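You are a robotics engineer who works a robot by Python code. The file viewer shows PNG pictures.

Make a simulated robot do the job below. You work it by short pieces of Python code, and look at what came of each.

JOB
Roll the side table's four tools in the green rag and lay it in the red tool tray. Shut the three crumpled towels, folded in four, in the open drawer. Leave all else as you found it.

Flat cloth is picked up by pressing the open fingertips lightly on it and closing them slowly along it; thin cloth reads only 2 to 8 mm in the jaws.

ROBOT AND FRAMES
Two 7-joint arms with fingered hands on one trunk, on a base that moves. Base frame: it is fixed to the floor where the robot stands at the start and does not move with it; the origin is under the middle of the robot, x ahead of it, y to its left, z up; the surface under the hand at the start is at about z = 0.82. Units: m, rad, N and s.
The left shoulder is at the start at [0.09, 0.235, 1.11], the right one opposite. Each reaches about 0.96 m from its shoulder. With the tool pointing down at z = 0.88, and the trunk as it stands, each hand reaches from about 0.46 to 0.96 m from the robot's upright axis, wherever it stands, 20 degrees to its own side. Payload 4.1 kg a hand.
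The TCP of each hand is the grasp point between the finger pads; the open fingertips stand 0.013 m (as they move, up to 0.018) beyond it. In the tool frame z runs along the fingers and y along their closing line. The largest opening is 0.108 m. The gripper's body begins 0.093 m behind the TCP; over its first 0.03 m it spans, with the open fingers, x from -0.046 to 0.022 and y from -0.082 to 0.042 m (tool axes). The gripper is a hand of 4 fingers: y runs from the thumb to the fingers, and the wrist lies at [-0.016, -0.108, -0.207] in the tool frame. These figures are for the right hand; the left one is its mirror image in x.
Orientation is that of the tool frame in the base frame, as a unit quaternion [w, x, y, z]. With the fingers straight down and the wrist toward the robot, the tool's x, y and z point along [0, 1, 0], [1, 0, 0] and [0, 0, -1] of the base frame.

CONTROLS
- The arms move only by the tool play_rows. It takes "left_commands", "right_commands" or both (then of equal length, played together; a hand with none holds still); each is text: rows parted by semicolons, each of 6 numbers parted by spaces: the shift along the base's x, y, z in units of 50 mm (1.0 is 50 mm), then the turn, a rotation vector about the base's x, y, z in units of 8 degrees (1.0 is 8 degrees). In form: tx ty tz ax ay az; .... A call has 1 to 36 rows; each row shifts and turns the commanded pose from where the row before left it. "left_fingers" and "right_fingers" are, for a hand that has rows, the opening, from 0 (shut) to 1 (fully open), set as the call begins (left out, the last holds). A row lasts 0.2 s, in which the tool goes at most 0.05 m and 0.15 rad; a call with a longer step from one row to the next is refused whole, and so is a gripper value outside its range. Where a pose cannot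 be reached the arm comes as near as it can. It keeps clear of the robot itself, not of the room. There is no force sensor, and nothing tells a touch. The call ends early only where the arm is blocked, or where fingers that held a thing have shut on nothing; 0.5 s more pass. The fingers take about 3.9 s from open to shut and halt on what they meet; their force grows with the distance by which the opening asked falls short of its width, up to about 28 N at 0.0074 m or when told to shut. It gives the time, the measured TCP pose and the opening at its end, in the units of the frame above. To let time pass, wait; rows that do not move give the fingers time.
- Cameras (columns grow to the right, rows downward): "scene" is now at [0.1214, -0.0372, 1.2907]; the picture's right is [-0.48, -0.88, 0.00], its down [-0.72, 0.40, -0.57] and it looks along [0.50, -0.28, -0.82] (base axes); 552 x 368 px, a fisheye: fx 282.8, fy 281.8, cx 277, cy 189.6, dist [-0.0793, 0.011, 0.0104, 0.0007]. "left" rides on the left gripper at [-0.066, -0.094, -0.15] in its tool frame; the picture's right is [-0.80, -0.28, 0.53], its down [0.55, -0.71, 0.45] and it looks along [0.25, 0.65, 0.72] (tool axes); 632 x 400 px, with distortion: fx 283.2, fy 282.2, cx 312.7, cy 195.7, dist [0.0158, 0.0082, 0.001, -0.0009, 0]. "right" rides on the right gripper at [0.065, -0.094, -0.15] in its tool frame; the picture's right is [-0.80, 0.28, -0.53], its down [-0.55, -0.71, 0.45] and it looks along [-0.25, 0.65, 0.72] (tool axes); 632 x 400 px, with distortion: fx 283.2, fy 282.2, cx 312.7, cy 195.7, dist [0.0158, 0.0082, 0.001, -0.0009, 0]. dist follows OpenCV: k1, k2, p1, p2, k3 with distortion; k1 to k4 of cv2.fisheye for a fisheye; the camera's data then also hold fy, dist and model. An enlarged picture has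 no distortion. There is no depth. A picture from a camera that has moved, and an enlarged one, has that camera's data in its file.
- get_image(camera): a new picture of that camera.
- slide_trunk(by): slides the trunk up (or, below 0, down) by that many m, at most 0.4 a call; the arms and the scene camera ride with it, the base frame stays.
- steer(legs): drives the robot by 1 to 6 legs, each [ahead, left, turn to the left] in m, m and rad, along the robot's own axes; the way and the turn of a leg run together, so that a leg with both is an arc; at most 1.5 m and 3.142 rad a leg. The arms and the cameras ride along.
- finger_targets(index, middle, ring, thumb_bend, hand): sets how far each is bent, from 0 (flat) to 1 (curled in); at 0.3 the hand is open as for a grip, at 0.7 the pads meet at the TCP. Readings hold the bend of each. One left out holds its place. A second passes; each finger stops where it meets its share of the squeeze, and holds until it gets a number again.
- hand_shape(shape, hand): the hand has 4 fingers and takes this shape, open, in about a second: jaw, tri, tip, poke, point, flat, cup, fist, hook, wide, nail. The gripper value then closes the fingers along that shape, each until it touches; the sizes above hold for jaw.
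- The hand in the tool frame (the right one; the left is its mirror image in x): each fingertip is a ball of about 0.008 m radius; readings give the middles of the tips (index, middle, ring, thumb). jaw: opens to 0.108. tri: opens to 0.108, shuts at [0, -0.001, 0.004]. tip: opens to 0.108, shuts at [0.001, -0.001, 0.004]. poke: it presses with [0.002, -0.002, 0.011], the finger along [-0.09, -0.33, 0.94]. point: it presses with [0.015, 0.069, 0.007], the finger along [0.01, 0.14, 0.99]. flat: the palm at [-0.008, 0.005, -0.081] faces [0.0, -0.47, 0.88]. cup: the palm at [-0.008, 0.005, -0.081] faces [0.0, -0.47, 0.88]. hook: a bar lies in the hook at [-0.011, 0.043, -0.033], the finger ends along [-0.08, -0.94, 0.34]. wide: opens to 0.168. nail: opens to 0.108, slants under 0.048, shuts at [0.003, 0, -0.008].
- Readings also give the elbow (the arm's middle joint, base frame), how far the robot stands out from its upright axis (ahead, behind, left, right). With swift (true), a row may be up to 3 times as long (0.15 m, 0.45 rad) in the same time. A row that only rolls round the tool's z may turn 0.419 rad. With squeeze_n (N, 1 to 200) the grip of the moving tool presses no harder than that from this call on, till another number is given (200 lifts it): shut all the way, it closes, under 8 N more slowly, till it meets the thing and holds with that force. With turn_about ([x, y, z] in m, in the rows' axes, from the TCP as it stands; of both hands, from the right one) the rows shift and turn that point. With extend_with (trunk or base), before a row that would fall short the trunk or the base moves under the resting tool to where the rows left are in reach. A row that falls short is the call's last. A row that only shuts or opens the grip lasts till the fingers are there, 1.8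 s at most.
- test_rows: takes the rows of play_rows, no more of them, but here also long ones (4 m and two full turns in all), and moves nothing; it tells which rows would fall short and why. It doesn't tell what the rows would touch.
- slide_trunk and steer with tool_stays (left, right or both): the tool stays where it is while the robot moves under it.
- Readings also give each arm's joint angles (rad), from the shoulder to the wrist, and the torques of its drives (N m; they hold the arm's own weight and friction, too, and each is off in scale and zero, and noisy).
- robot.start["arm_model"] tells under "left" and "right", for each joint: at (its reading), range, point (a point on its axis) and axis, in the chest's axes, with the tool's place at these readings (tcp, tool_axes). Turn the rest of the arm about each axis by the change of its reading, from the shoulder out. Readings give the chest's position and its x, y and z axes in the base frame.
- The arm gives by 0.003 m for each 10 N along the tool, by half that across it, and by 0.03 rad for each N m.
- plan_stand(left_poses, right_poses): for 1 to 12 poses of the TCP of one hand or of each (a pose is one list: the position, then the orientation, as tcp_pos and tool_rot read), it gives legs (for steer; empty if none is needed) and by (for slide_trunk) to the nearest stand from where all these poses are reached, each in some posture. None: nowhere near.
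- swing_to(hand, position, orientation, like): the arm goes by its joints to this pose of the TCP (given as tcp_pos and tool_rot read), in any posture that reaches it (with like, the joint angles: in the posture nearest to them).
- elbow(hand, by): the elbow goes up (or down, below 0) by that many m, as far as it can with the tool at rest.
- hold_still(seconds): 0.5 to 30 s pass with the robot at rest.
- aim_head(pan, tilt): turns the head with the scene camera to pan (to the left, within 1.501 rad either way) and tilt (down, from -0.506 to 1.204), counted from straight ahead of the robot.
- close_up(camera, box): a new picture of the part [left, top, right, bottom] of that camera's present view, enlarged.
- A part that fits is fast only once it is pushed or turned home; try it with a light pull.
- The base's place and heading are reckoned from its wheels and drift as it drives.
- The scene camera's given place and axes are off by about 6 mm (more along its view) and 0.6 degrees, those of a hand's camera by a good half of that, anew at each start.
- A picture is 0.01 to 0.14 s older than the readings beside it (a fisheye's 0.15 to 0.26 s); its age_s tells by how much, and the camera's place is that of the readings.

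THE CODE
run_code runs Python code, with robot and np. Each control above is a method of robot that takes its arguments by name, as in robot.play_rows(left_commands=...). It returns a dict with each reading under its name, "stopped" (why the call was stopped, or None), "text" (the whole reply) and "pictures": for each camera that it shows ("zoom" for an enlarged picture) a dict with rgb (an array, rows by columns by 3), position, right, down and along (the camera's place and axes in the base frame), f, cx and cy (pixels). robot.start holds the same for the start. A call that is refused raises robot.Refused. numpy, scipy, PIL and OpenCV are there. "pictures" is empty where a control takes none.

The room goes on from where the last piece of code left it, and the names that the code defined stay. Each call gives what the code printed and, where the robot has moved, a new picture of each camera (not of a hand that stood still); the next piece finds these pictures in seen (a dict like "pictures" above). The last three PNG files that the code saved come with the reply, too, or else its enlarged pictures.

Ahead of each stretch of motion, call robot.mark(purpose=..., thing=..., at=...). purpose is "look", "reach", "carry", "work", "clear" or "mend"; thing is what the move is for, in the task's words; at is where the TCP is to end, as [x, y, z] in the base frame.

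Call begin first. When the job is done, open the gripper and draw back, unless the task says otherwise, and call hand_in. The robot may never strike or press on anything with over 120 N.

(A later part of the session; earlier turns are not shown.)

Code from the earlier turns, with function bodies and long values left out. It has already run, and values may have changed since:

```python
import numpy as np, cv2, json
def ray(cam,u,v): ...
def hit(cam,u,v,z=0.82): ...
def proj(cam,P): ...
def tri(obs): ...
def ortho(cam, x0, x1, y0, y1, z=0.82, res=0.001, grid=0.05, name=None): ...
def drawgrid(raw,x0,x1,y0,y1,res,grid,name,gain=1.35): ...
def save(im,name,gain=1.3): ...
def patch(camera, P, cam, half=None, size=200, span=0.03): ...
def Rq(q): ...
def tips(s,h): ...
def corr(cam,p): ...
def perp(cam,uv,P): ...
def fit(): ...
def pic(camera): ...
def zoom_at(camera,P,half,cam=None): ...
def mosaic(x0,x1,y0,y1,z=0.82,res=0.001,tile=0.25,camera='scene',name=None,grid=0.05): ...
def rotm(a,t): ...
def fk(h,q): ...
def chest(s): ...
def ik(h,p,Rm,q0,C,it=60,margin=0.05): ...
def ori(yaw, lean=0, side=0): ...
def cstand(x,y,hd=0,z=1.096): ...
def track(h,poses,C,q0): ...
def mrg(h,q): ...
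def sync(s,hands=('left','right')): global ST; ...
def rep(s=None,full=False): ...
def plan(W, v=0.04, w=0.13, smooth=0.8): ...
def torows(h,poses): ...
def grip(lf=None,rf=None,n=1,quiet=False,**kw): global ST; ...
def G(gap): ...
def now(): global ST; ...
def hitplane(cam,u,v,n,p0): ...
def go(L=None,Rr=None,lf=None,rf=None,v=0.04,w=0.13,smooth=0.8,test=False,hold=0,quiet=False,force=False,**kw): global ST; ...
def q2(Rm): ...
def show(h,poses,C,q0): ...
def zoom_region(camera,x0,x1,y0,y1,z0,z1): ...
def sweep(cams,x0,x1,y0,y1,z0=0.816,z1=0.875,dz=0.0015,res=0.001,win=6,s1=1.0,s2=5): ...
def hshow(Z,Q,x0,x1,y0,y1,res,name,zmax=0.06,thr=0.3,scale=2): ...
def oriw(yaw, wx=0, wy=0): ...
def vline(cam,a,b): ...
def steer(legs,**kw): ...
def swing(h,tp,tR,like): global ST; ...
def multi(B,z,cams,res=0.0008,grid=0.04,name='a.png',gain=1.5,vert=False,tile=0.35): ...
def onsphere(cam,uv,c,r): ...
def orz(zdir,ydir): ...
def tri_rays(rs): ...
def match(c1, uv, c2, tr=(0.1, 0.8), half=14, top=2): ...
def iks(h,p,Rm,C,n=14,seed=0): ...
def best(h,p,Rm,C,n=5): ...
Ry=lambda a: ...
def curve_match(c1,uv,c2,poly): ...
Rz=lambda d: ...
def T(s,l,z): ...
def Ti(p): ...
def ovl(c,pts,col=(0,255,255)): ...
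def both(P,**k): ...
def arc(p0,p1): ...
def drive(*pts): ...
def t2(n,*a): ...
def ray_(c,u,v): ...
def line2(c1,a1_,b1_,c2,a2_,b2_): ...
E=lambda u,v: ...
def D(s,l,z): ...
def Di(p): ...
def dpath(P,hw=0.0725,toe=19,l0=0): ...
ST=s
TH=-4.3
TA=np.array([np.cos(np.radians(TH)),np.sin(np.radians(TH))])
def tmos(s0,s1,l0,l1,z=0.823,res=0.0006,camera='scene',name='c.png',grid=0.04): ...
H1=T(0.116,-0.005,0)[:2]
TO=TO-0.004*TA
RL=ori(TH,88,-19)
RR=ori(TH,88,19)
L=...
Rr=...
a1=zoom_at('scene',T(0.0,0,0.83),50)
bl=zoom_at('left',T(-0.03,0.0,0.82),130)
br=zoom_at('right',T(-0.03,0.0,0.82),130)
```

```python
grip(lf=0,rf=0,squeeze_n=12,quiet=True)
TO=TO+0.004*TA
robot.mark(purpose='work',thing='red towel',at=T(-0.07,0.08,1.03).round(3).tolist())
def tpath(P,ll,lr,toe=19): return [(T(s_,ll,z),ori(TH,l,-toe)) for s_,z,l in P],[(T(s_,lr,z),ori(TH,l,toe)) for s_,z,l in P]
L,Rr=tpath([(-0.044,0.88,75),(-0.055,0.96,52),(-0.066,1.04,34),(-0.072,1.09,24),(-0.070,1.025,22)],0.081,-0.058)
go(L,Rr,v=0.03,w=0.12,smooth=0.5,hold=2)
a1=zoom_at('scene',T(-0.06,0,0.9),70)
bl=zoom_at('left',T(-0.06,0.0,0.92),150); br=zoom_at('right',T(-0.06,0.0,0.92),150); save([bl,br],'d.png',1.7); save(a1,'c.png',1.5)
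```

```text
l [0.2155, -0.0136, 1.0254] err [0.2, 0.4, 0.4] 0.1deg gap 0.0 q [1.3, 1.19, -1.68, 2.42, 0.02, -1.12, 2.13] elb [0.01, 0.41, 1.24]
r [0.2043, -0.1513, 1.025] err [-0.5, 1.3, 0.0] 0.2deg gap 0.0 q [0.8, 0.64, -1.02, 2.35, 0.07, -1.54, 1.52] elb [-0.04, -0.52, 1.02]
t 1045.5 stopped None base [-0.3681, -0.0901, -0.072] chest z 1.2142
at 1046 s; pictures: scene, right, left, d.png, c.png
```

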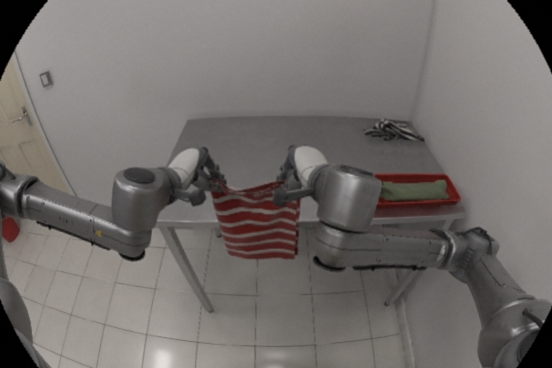

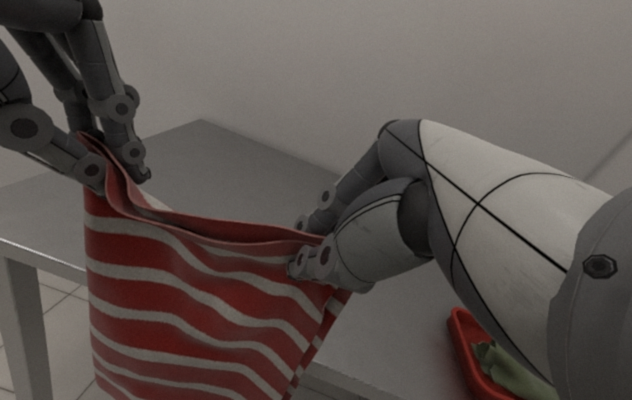

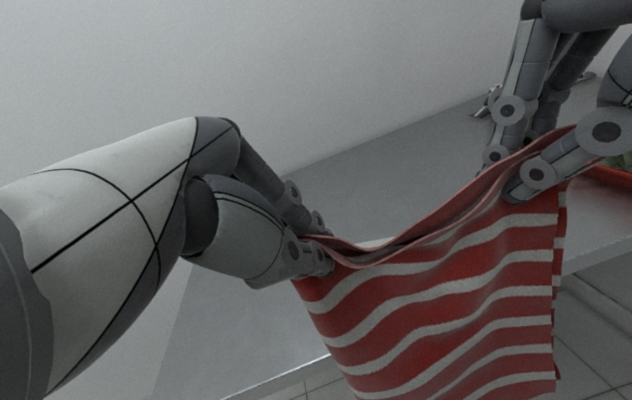

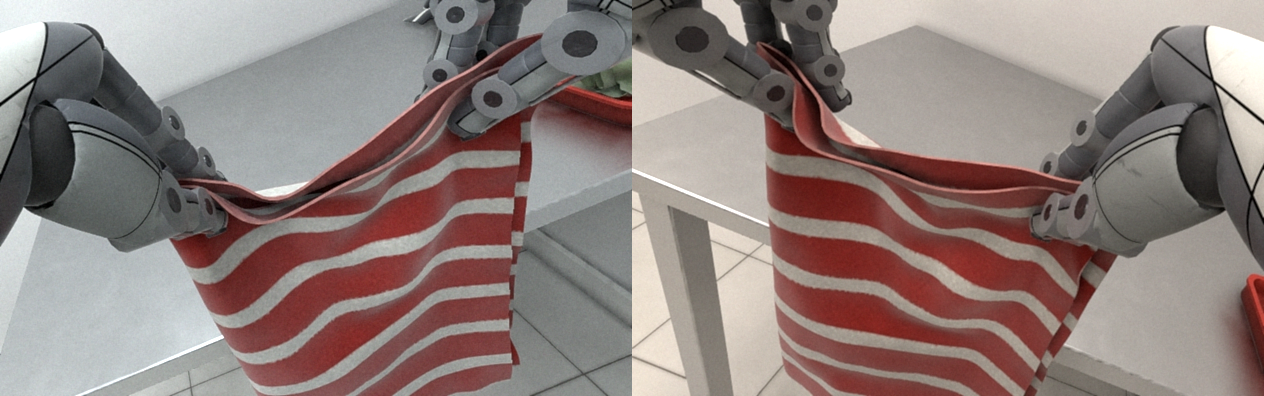

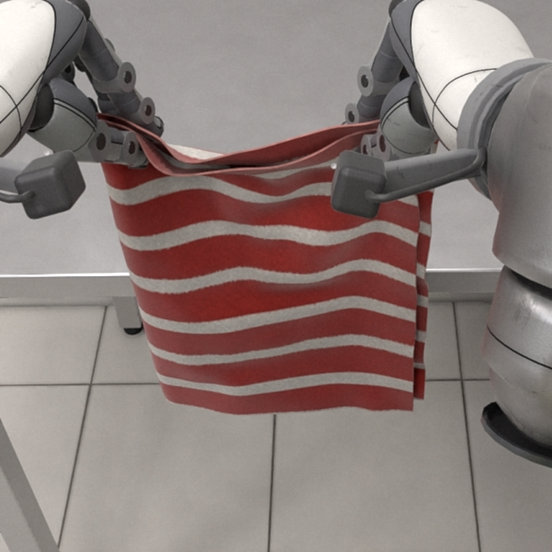

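```python
L,Rr=tpath([(0.0,1.025,25),(0.07,1.005,28),(0.122,0.968,32),(0.148,0.937,35)],0.085,-0.062)
go(L,Rr,v=0.025,w=0.12,hold=2)
cm=tmos(-0.08,0.20,-0.16,0.16,z=0.826,res=0.0005)
bl=zoom_at('left',T(0.04,0.0,0.83),150); br=zoom_at('right',T(0.04,0.0,0.83),150); save([bl,br],'d.png',1.7)
```

```text
l [0.4334, -0.0267, 0.9371] err [0.4, -0.4, 0.1] 0.2deg gap 0.0 q [1.09, 0.86, -1.51, 1.54, -0.38, -0.66, 2.25] elb [0.05, 0.33, 1.13]
r [0.4217, -0.1711, 0.9365] err [-0.2, 1.8, -0.5] 0.3deg gap 0.0 q [0.8, 0.49, -0.98, 1.51, -0.24, -0.76, 1.55] elb [-0.03, -0.47, 1.0]
t 1050.8 stopped None base [-0.3681, -0.0901, -0.072] chest z 1.2155
at 1051 s; pictures: scene, right, left, c.png, d.png
```

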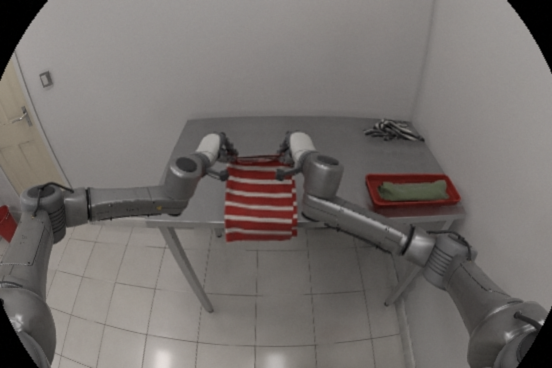

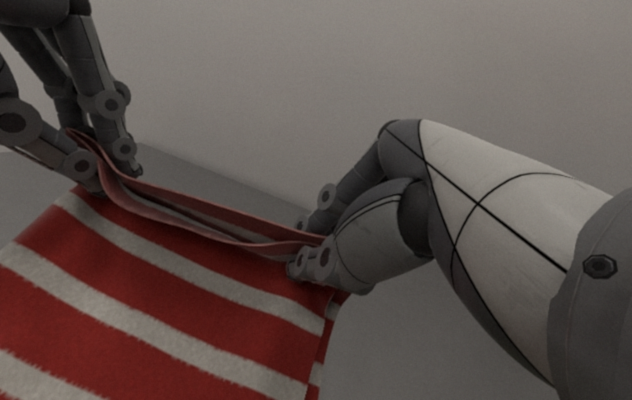

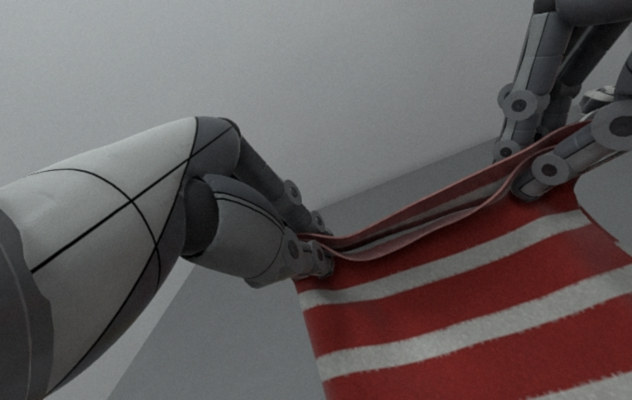

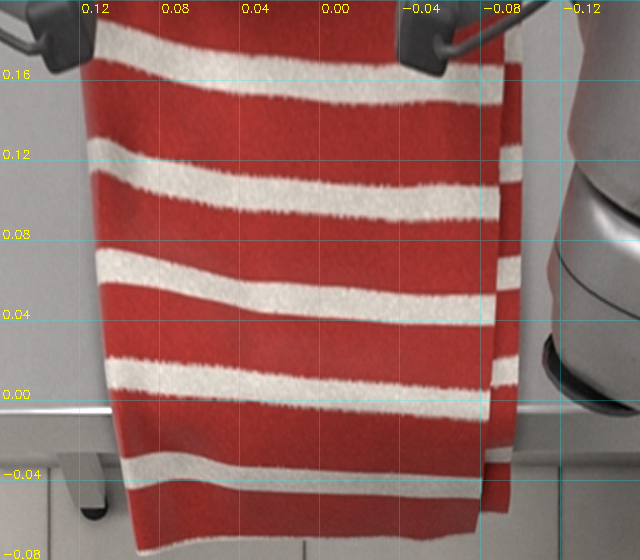

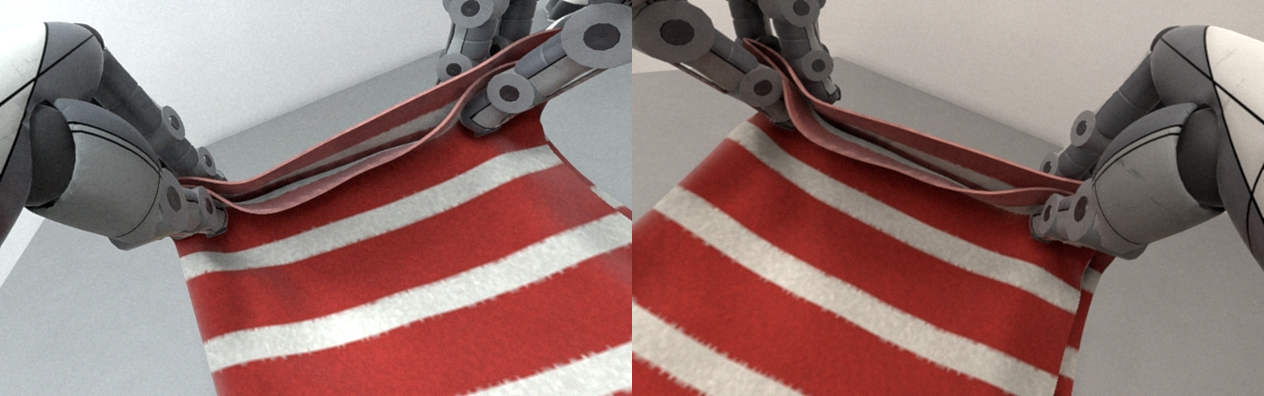

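```python
L,Rr=tpath([(0.178,0.935,35)],0.0845,-0.0615)
go(L,Rr,v=0.015,hold=2)
cm=tmos(-0.08,0.20,-0.16,0.16,z=0.826,res=0.0005)
```

```text
l [0.4638, -0.0292, 0.9346] err [1.0, -0.1, -0.4] 0.2deg gap 0.0 q [1.1, 0.81, -1.5, 1.41, -0.39, -0.58, 2.27] elb [0.06, 0.32, 1.13]
r [0.4517, -0.1728, 0.935] err [-0.2, 1.9, 0.0] 0.3deg gap 0.0 q [0.84, 0.46, -0.97, 1.38, -0.22, -0.68, 1.55] elb [-0.01, -0.46, 1.0]
t 1052.5 stopped None base [-0.3681, -0.0901, -0.072] chest z 1.2156
at 1053 s; pictures: scene, right, left, c.png
```

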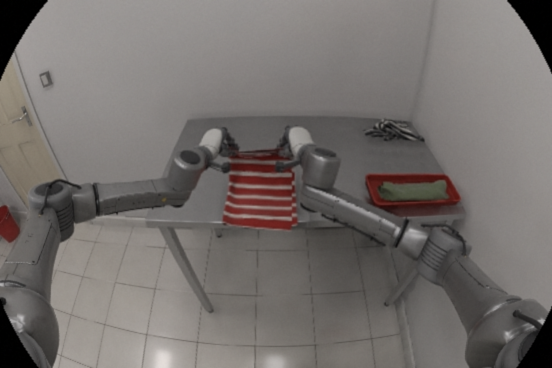

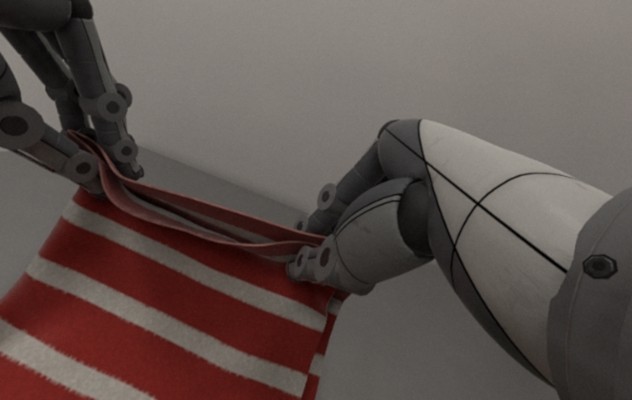

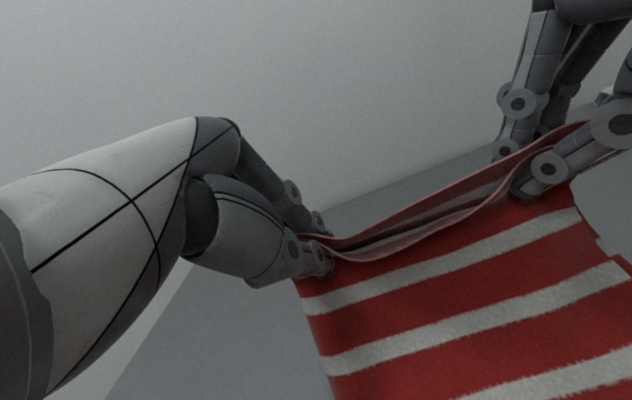

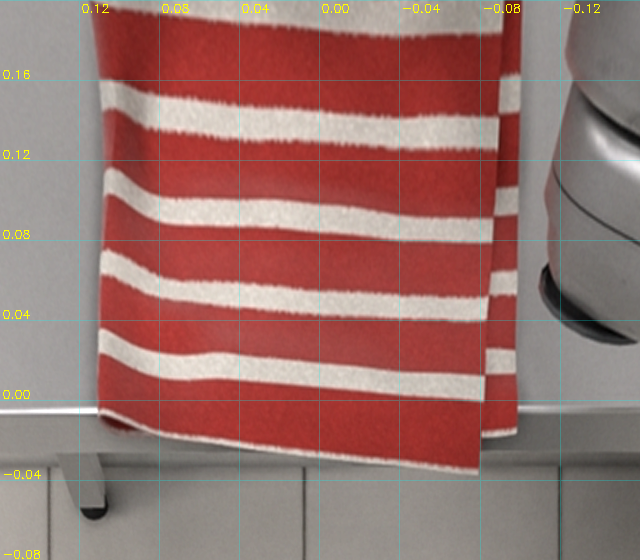

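```python
P=[(0.13,0.935,38),(0.08,0.923,42),(0.042,0.893,47),(0.022,0.866,50),(0.015,0.851,50)]
L=[(T(s_+0.002,0.083,z),ori(TH,l,-19)) for s_,z,l in P]; Rr=[(T(s_-0.006,-0.061,z),ori(TH,l,19)) for s_,z,l in P]
go(L,Rr,v=0.022,w=0.12,hold=1,quiet=True)
bl=zoom_at('left',T(0.0,0.0,0.83),150); br=zoom_at('right',T(0.0,0.0,0.83),150); save([bl,br],'e.png',1.7)
robot.mark(purpose='clear',thing='red towel',at=T(-0.07,0.08,0.82).round(3).tolist())
grip(lf=G(0.02),rf=G(0.02),quiet=True)
L,Rr=tpath([(-0.02,0.85,55),(-0.05,0.842,68),(-0.07,0.822,84)],0.082,-0.060)
go(L,Rr,v=0.018,w=0.1,hold=1)
cm=tmos(-0.08,0.20,-0.16,0.16,z=0.83,res=0.0005)
bl=zoom_at('left',T(-0.01,0.0,0.81),130); br=zoom_at('right',T(-0.01,0.0,0.81),130); save([bl,br],'d.png',1.8)
```

```text
l [0.2157, -0.0126, 0.8221] err [0.4, 0.4, 0.1] 0.2deg gap 0.0209 q [0.58, 0.66, -1.56, 1.3, -1.66, -1.5, 2.66] elb [-0.05, 0.32, 0.96]
r [0.2042, -0.153, 0.8222] err [-0.5, 1.6, 0.2] 0.1deg gap 0.0217 q [0.35, 0.42, -1.1, 1.25, -2.03, -1.18, 2.61] elb [-0.18, -0.46, 0.88]
t 1059.3 stopped None base [-0.3681, -0.0901, -0.072] chest z 1.2152
at 1059 s; pictures: scene, right, left, e.png, c.png, d.png
```

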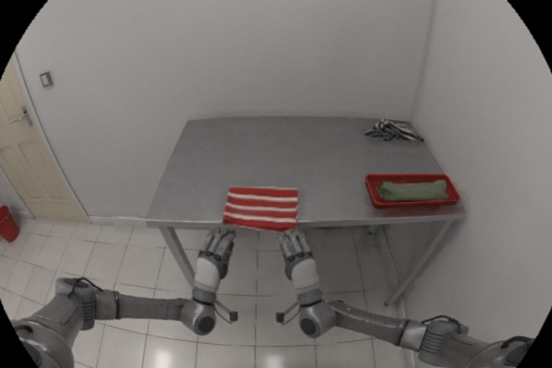

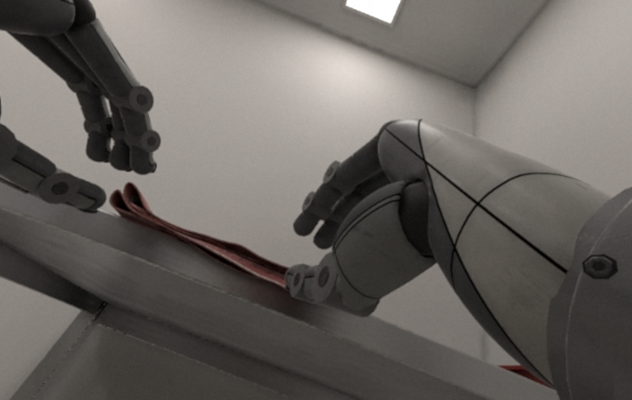

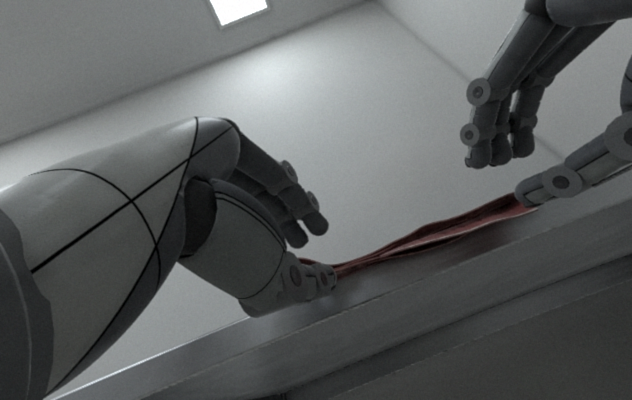

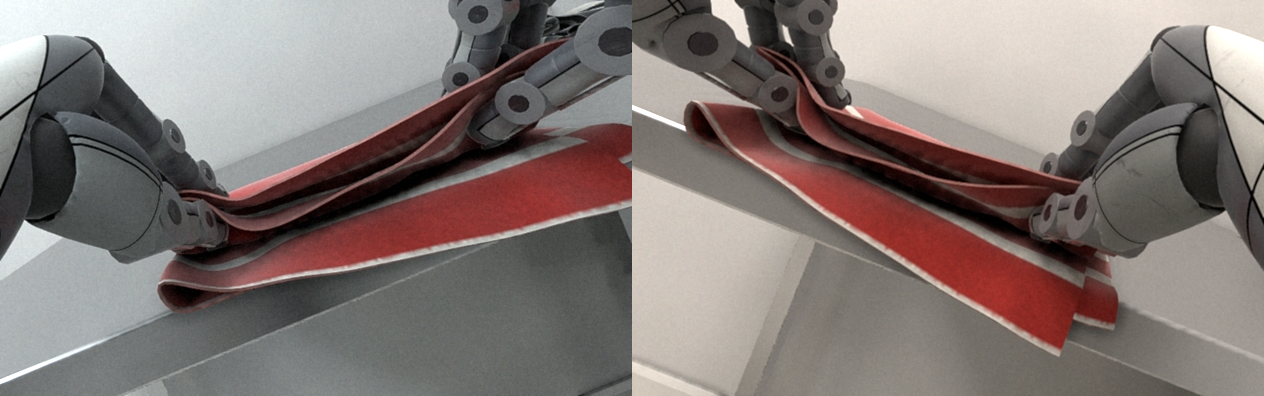

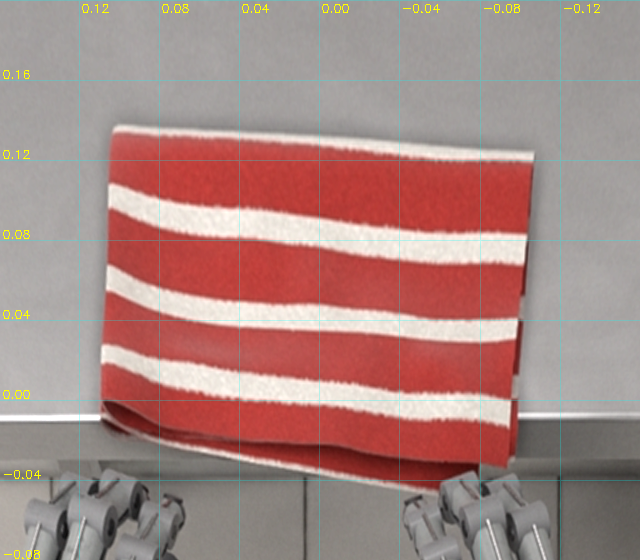

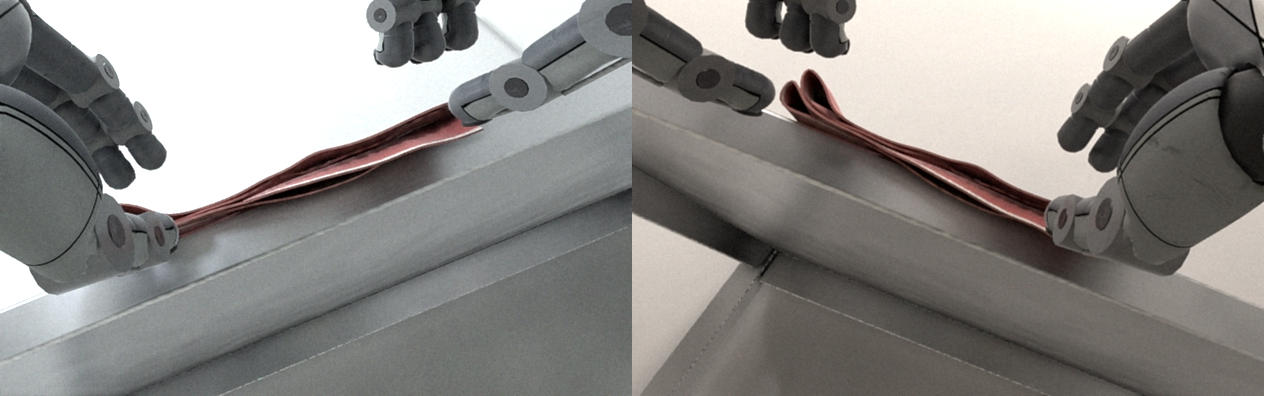

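```python
rep(full=True)
tmos(-0.08,0.2,-0.16,0.16,z=0.828,res=0.0005)
a=pic('left');b=pic('right');save([a,b],'a.png')
save(pic('scene'),'b.png')
print(Ti(ST['left_tcp_pos']),Ti(ST['right_tcp_pos']))
for h in ('left','right'): print([Ti(p) for p in tips(ST,h)])
```

```text
l [0.2157, -0.0126, 0.8221] err [0.4, 0.4, 0.1] 0.2deg gap 0.0209 q [0.58, 0.66, -1.56, 1.3, -1.66, -1.5, 2.66] elb [-0.05, 0.32, 0.96]
   tips [[-0.0096, 0.0185, 0.0036], [0.0097, 0.0176, 0.0039], [0.0276, 0.0176, -0.0002], [0.0014, -0.019, 0.0027]] bend [0.62, 0.62, 0.63, 0.62] tq [16.9, 6.56, 4.46, 6.32, 0.39, -0.81, 0.0]
r [0.2042, -0.153, 0.8222] err [-0.5, 1.6, 0.2] 0.1deg gap 0.0217 q [0.35, 0.42, -1.1, 1.25, -2.03, -1.18, 2.61] elb [-0.18, -0.46, 0.88]
   tips [[0.0075, 0.0185, 0.0044], [-0.0105, 0.0176, 0.0045], [-0.027, 0.0175, 0.0003], [-0.0011, -0.0191, 0.003]] bend [0.63, 0.63, 0.63, 0.62] tq [11.57, 2.93, 4.51, 6.37, 0.29, -0.84, 0.05]
t 1059.3 stopped None base [-0.3681, -0.0901, -0.072] chest z 1.2152
[-0.0697  0.0824  0.8221] [-0.0706 -0.0585  0.8222]
[array([-0.0674,  0.0721,  0.8404]), array([-0.061 ,  0.0902,  0.8389]), array([-0.059 ,  0.1085,  0.8388]), array([-0.0687,  0.0829,  0.8029])]
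[array([-0.067 , -0.0499,  0.8404]), array([-0.0612, -0.0669,  0.8389]), array([-0.0598, -0.0839,  0.8387]), array([-0.0694, -0.0585,  0.8029])]
at 1059 s; pictures: c.png, a.png, b.png
```

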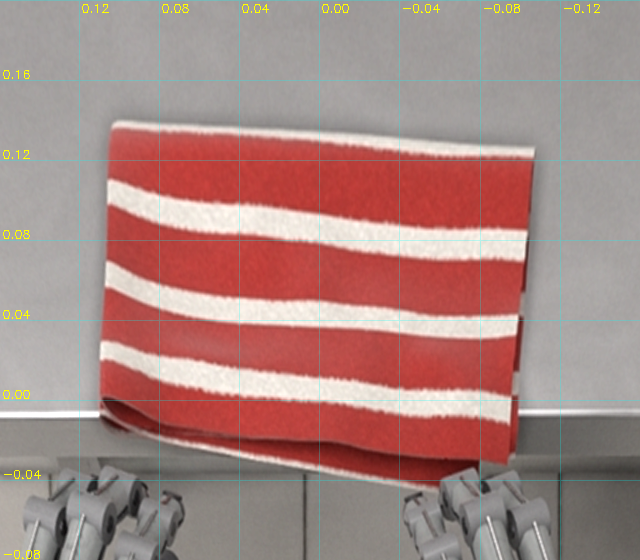

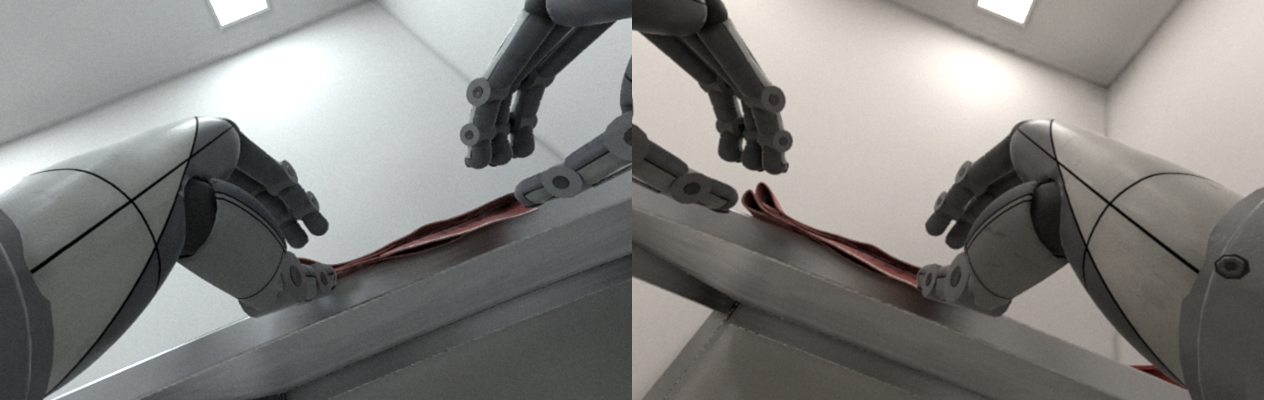

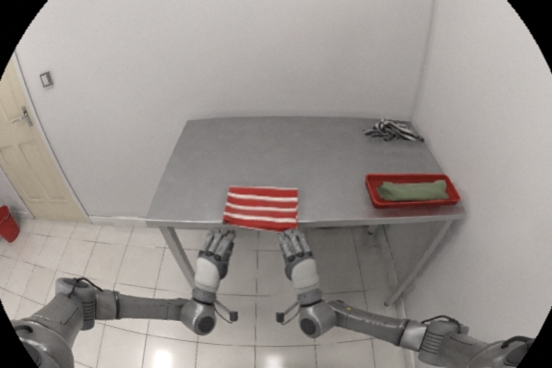

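```python
zl=zoom_at('right',T(-0.015,0.08,0.828),60); zr=zoom_at('left',T(-0.025,-0.05,0.828),60)
save([zl,zr],'a.png',1.8)
for nm,z,l in (('R cam -> left end',zl,0.107),('L cam -> right end',zr,-0.09)):
    print(nm,[(s_,zz,np.round(proj(z,T(s_,l,zz))[0]).tolist()) for s_ in (0,-0.02,-0.04) for zz in (0.82,0.84)])
```

```text
R cam -> left end [(0, 0.82, [213.0, 212.0]), (0, 0.84, [266.0, 153.0]), (-0.02, 0.82, [182.0, 173.0]), (-0.02, 0.84, [240.0, 111.0]), (-0.04, 0.82, [146.0, 127.0]), (-0.04, 0.84, [210.0, 63.0])]
L cam -> right end [(0, 0.82, [456.0, 212.0]), (0, 0.84, [403.0, 153.0]), (-0.02, 0.82, [488.0, 171.0]), (-0.02, 0.84, [430.0, 111.0]), (-0.04, 0.82, [525.0, 125.0]), (-0.04, 0.84, [460.0, 62.0])]
at 1059 s; pictures: a.png
```

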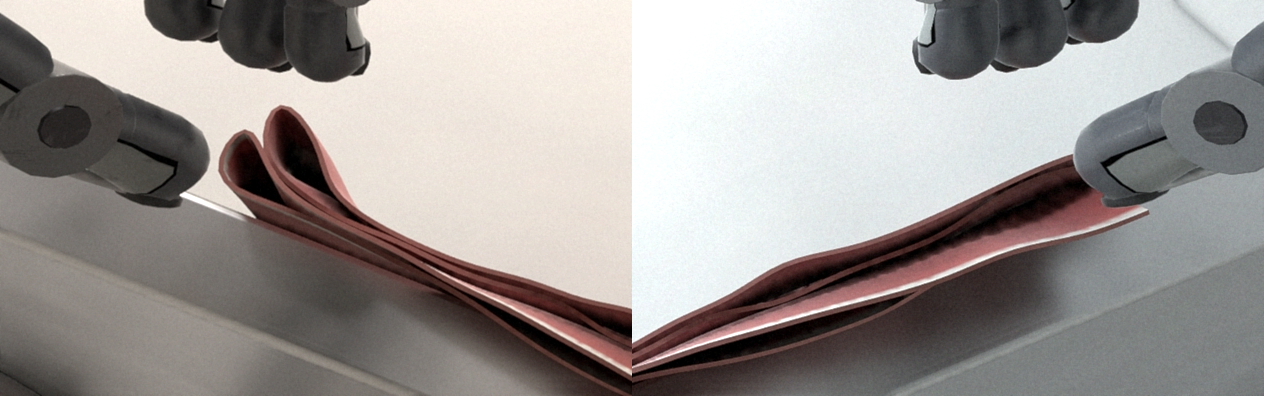

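```python
RL=ori(TH,88,-19);RR=ori(TH,88,19);ll=0.078;lr=-0.060
robot.mark(purpose='reach',thing='red towel',at=T(0.014,ll,0.808).tolist())
go([(T(-0.045,ll,0.816),RL),(T(0.014,ll,0.815),RL)],[(T(-0.05,lr,0.815),RR),(T(0.0,lr,0.815),RR)],lf=G(0.066),rf=G(0.066),v=0.016)
zl=zoom_at('right',T(-0.0,0.08,0.828),70); zr=zoom_at('left',T(-0.01,-0.05,0.828),70)
save([zl,zr],'a.png',1.8)
for h in ('left','right'): print([Ti(p) for p in tips(ST,h)])
```

```text
l [0.2995, -0.0228, 0.8156] err [0.7, 0.5, 0.6] 0.3deg gap 0.0646 q [0.67, 0.53, -1.52, 0.95, -1.67, -1.48, 2.87] elb [-0.02, 0.27, 0.95]
r [0.2741, -0.1583, 0.8149] err [-0.4, 1.5, -0.1] 0.1deg gap 0.065 q [0.49, 0.33, -1.09, 0.95, -2.07, -1.26, 2.79] elb [-0.12, -0.43, 0.9]
t 1061.2 stopped None base [-0.3681, -0.0901, -0.072] chest z 1.2152
[array([0.0179, 0.0688, 0.8574]), array([0.0233, 0.0858, 0.8562]), array([0.0249, 0.1037, 0.8559]), array([0.0168, 0.0807, 0.7755])]
[array([ 0.0019, -0.0491,  0.855 ]), array([ 0.0078, -0.0677,  0.8555]), array([ 0.0098, -0.0852,  0.8552]), array([ 0.0016, -0.0613,  0.7737])]
at 1061 s; pictures: scene, right, left, a.png
```

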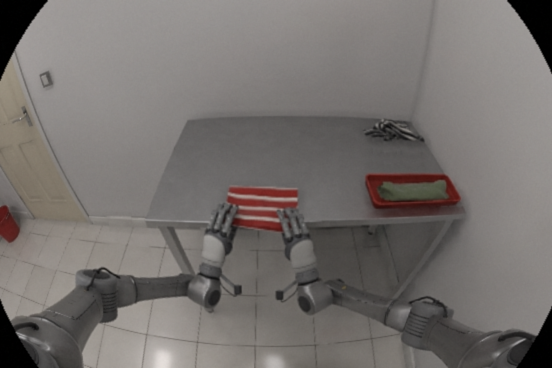

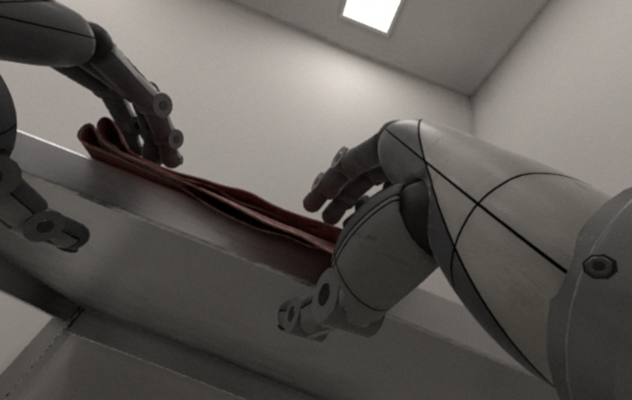

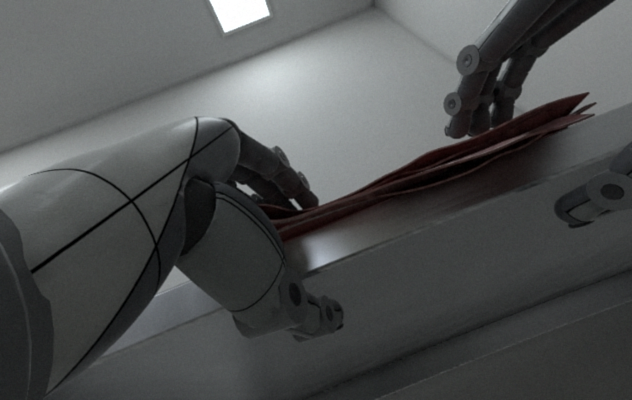

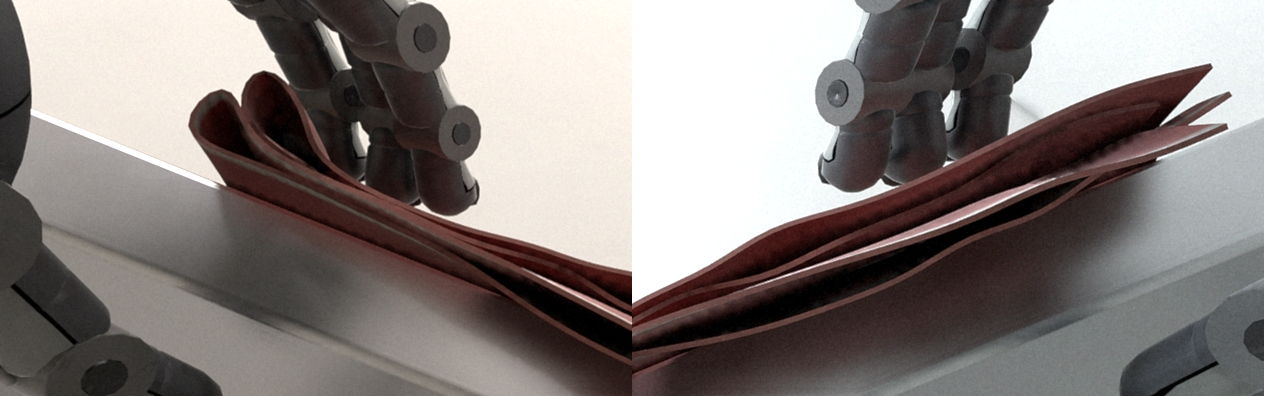

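```python
robot.mark(purpose='work',thing='red towel',at=T(-0.018,ll,0.8075).tolist())
go([(T(0.014,ll,0.8068),RL)],[(T(0.0,lr,0.8075),RR)],lf=G(0.033),rf=G(0.033),v=0.004,hold=3)
for h in ('left','right'): print([Ti(p) for p in tips(ST,h)])
go([(T(-0.018,ll,0.8068),RL)],[(T(-0.018,lr,0.8075),RR)],v=0.006)
for h in ('left','right'): print([Ti(p) for p in tips(ST,h)])
zl=zoom_at('right',T(-0.02,0.08,0.828),70); zr=zoom_at('left',T(-0.02,-0.05,0.828),70)
save([zl,zr],'a.png',1.8)
tmos(-0.08,0.2,-0.16,0.16,z=0.828,res=0.0005)
```

```text
l [0.2992, -0.0234, 0.8071] err [0.4, -0.1, 0.3] 0.3deg gap 0.0319 q [0.66, 0.51, -1.52, 0.91, -1.68, -1.49, 2.89] elb [-0.03, 0.26, 0.95]
r [0.2743, -0.1582, 0.8076] err [-0.2, 1.6, 0.1] 0.2deg gap 0.0331 q [0.49, 0.32, -1.09, 0.91, -2.08, -1.27, 2.81] elb [-0.12, -0.42, 0.9]
t 1064.3 stopped None base [-0.3681, -0.0901, -0.072] chest z 1.2152
[array([0.0171, 0.0678, 0.8304]), array([0.0227, 0.0862, 0.8312]), array([0.0235, 0.1034, 0.8316]), array([0.0168, 0.0788, 0.7831])]
[array([ 0.0022, -0.0482,  0.8312]), array([ 0.0072, -0.0665,  0.8331]), array([ 0.0104, -0.0839,  0.8323]), array([ 0.0024, -0.0592,  0.7824])]
l [0.268, -0.0204, 0.8073] err [1.1, 0.5, 0.5] 0.3deg gap 0.0312 q [0.63, 0.55, -1.54, 1.01, -1.68, -1.52, 2.82] elb [-0.04, 0.28, 0.95]
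r [0.2567, -0.157, 0.808] err [0.1, 1.5, 0.5] 0.2deg gap 0.0331 q [0.46, 0.34, -1.1, 0.97, -2.08, -1.28, 2.77] elb [-0.13, -0.43, 0.89]
t 1066.4 stopped None base [-0.3681, -0.0901, -0.072] chest z 1.2169
[array([-0.0142,  0.0685,  0.8306]), array([-0.0079,  0.0864,  0.8323]), array([-0.0078,  0.1041,  0.8318]), array([-0.014 ,  0.0788,  0.7825])]
[array([-0.0154, -0.0483,  0.8316]), array([-0.0112, -0.0666,  0.8319]), array([-0.0073, -0.084 ,  0.8326]), array([-0.0152, -0.0593,  0.7828])]
at 1067 s; pictures: scene, right, left, a.png, c.png
```

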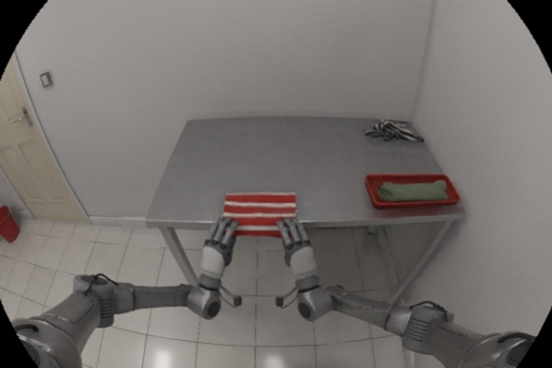

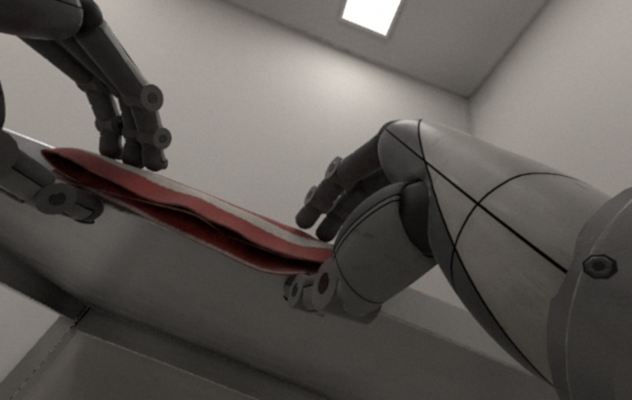

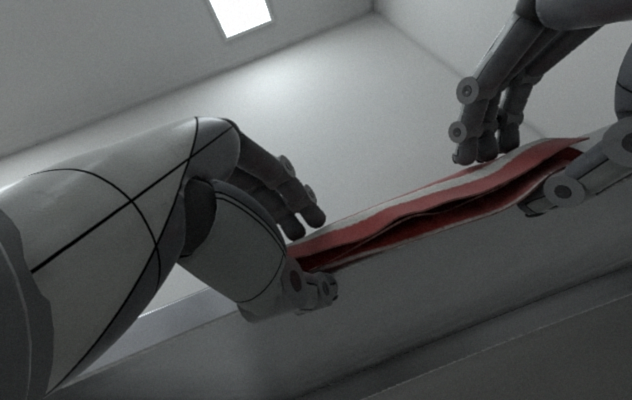

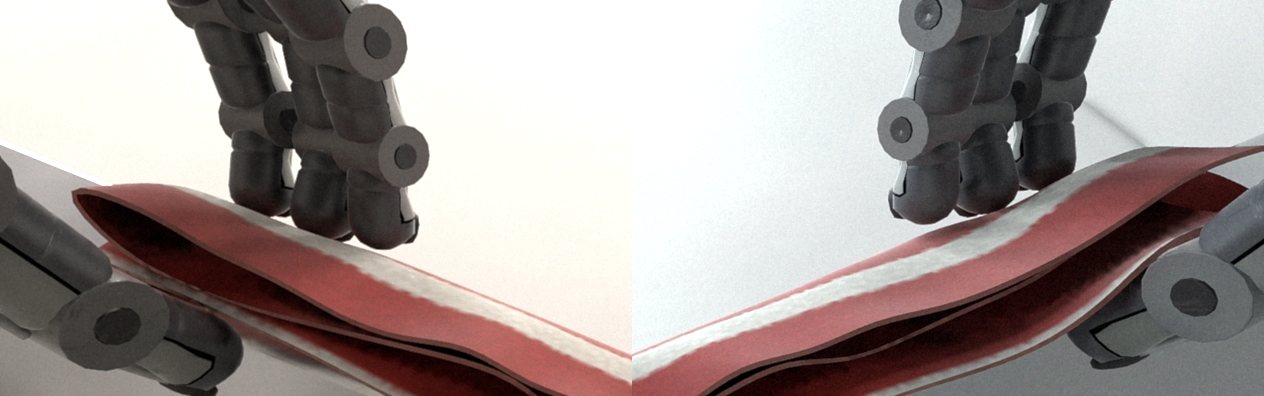

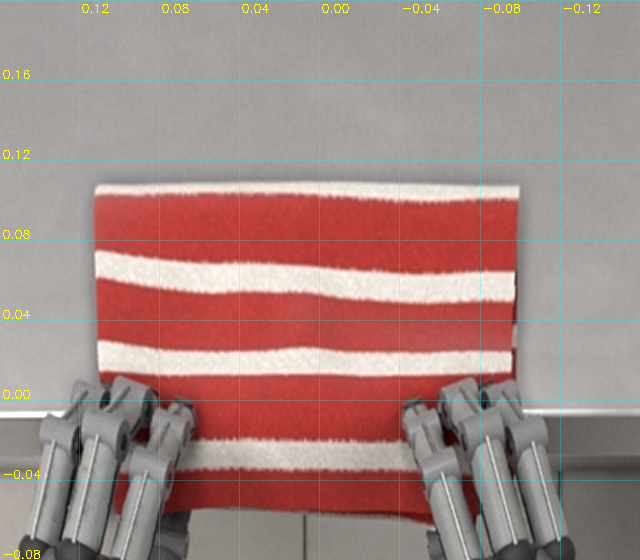

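```python
robot.mark(purpose='reach',thing='red towel',at=T(-0.023,ll,0.828).tolist())
both([(-0.0215,0.816),(-0.023,0.829)],v=0.006,quiet=True)
grip(0,0,n=1,squeeze_n=12)
zl=zoom_at('right',T(-0.02,0.08,0.828),70); zr=zoom_at('left',T(-0.02,-0.05,0.828),70)
save([zl,zr],'a.png',1.8)
```

```text
l [0.2628, -0.0201, 0.8294] err [0.9, 0.4, 0.4] 0.3deg gap 0.0 q [0.64, 0.6, -1.54, 1.13, -1.67, -1.5, 2.76] elb [-0.03, 0.29, 0.96]
   tips [[-0.0083, 0.0051, 0.0048], [0.0098, 0.0044, 0.0036], [0.0274, 0.0009, 0.0015], [-0.0004, -0.0113, 0.0043]] bend [0.69, 0.7, 0.71, 0.7] tq [19.04, 6.06, 4.27, 5.09, 0.53, -0.8, 0.05]
r [0.251, -0.1569, 0.829] err [-0.6, 1.2, 0.0] 0.1deg gap 0.0 q [0.45, 0.38, -1.09, 1.08, -2.05, -1.24, 2.71] elb [-0.14, -0.45, 0.9]
   tips [[0.0097, 0.0042, 0.0045], [-0.0095, 0.0046, 0.0059], [-0.0281, 0.0034, 0.0008], [-0.0002, -0.0125, 0.0043]] bend [0.69, 0.7, 0.71, 0.7] tq [14.11, 3.01, 4.35, 5.2, 0.43, -0.78, 0.07]
t 1070.5 stopped None base [-0.3681, -0.0901, -0.072] chest z 1.2167
at 1071 s; pictures: scene, right, left, a.png
```

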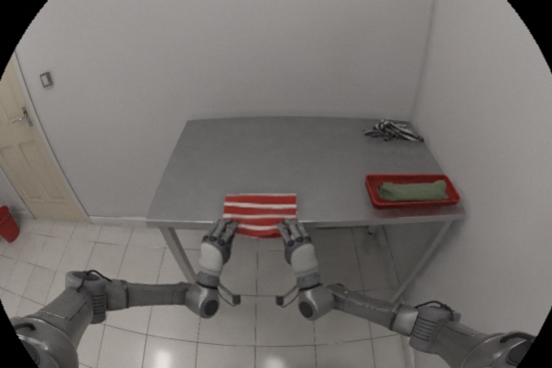

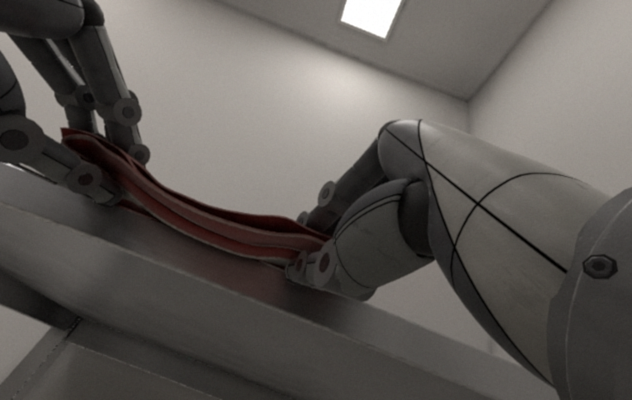

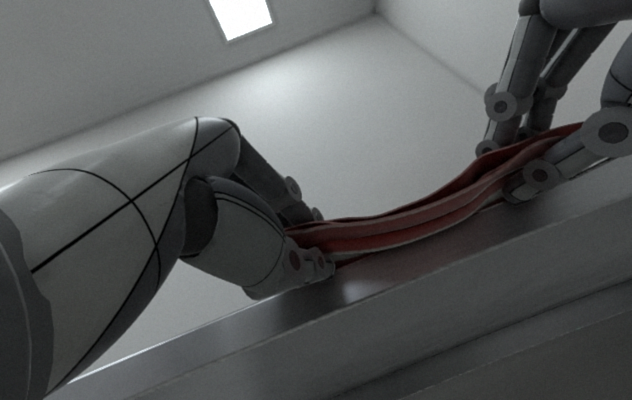

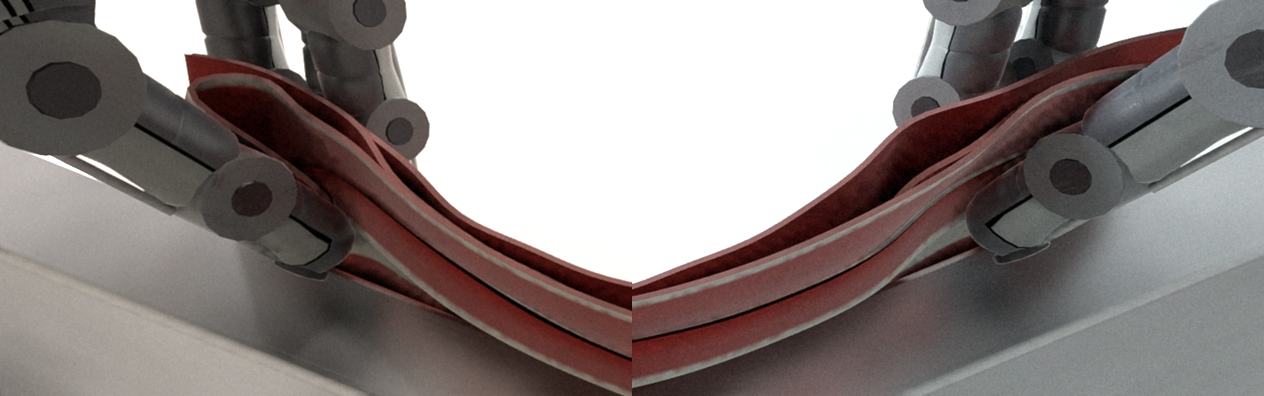

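```python
ll=0.081;lr=-0.063
robot.mark(purpose='carry',thing='red towel',at=T(-0.05,ll,1.0).tolist())
L_,R_=tpath([(-0.026,0.845,84),(-0.034,0.88,72),(-0.044,0.94,56),(-0.05,1.0,45)],ll,lr)
go(L_,R_,v=0.025)
zl=zoom_at('right',T(-0.05,0.02,0.95),150); zr=zoom_at('left',T(-0.05,0.0,0.95),150)
save([zl,zr],'a.png',1.5)
```

```text
l [0.2362, -0.0156, 1.0001] err [1.0, -0.1, 0.1] 0.4deg gap 0.0 q [0.84, 1.05, -1.43, 2.23, -0.6, -1.15, 2.06] elb [-0.02, 0.41, 1.1]
r [0.2245, -0.1568, 0.9999] err [0.1, 2.3, -0.1] 0.2deg gap 0.0 q [0.44, 0.48, -0.92, 2.16, -0.56, -1.09, 1.33] elb [-0.14, -0.48, 0.91]
t 1073.1 stopped None base [-0.3682, -0.0901, -0.072] chest z 1.2154
at 1073 s; pictures: scene, right, left, a.png
```

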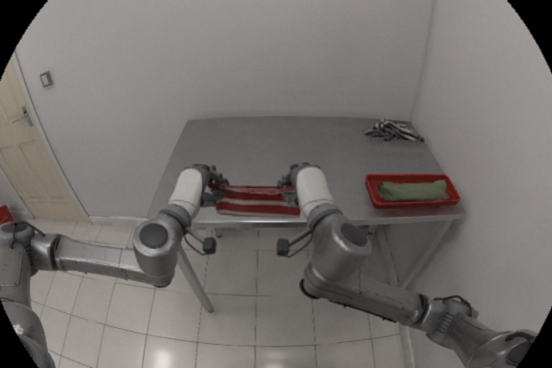

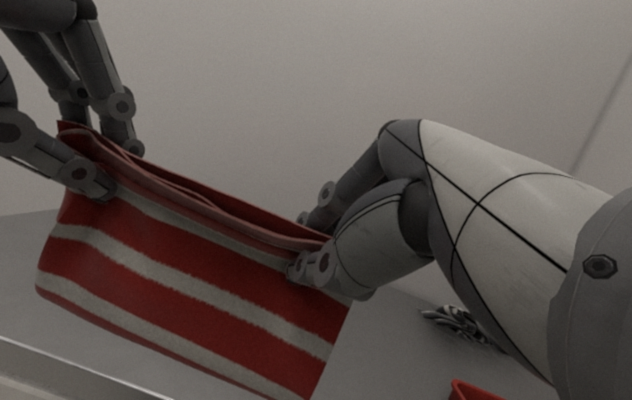

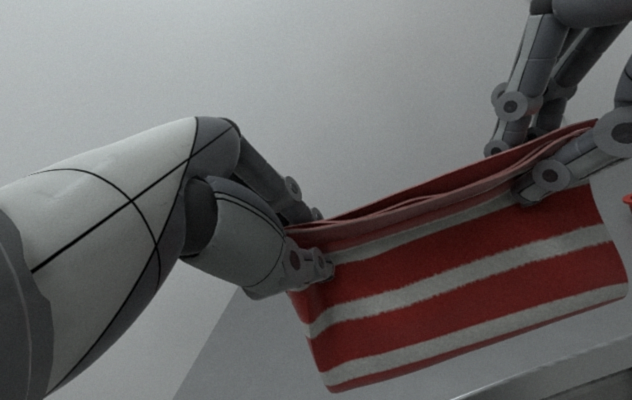

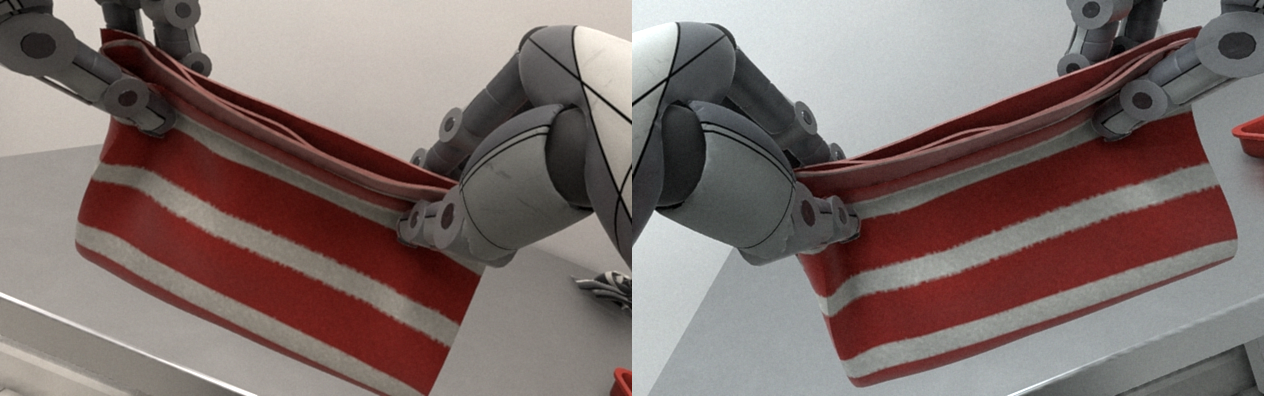

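```python
robot.mark(purpose='carry',thing='red towel',at=D(0.22,0.0725,0.6).tolist())
drive((-0.22,0.15,88),(-0.14,0.535,176.2))
s=robot.aim_head(pan=0,tilt=0.95);ST=s
rep()
print(Di(ST['left_tcp_pos']),Di(ST['right_tcp_pos']))
```

```text
[[0.3022, 0.0888, 1.6079], [0.2566, -0.3511, 1.5394]]
l [-0.7623, 0.4317, 1.0002] err [0.0, 0.0, 0.0] 0.0deg gap 0.0 q [0.84, 1.04, -1.43, 2.23, -0.6, -1.15, 2.06] elb [-0.49, 0.02, 1.1]
r [-0.7571, 0.5731, 0.9998] err [0.0, 0.0, 0.0] 0.0deg gap 0.0 q [0.44, 0.48, -0.92, 2.16, -0.56, -1.09, 1.33] elb [-0.41, 0.92, 0.91]
t 1081.9 stopped None base [-0.1621, 0.5309, 3.119] chest z 1.2154
l [-0.7623, 0.4318, 1.0001] err [0.0, 0.1, -0.1] 0.0deg gap 0.0 q [0.84, 1.04, -1.43, 2.23, -0.6, -1.15, 2.06] elb [-0.49, 0.02, 1.1]
r [-0.7572, 0.5732, 0.9998] err [-0.1, 0.1, 0.0] 0.0deg gap 0.0 q [0.44, 0.48, -0.92, 2.16, -0.56, -1.09, 1.33] elb [-0.41, 0.92, 0.91]
t 1083.0 stopped None base [-0.1621, 0.5309, 3.119] chest z 1.2154
[0.1642 0.1079 1.0001] [ 0.1606 -0.0335  0.9998]
at 1083 s; pictures: scene, right, left
```

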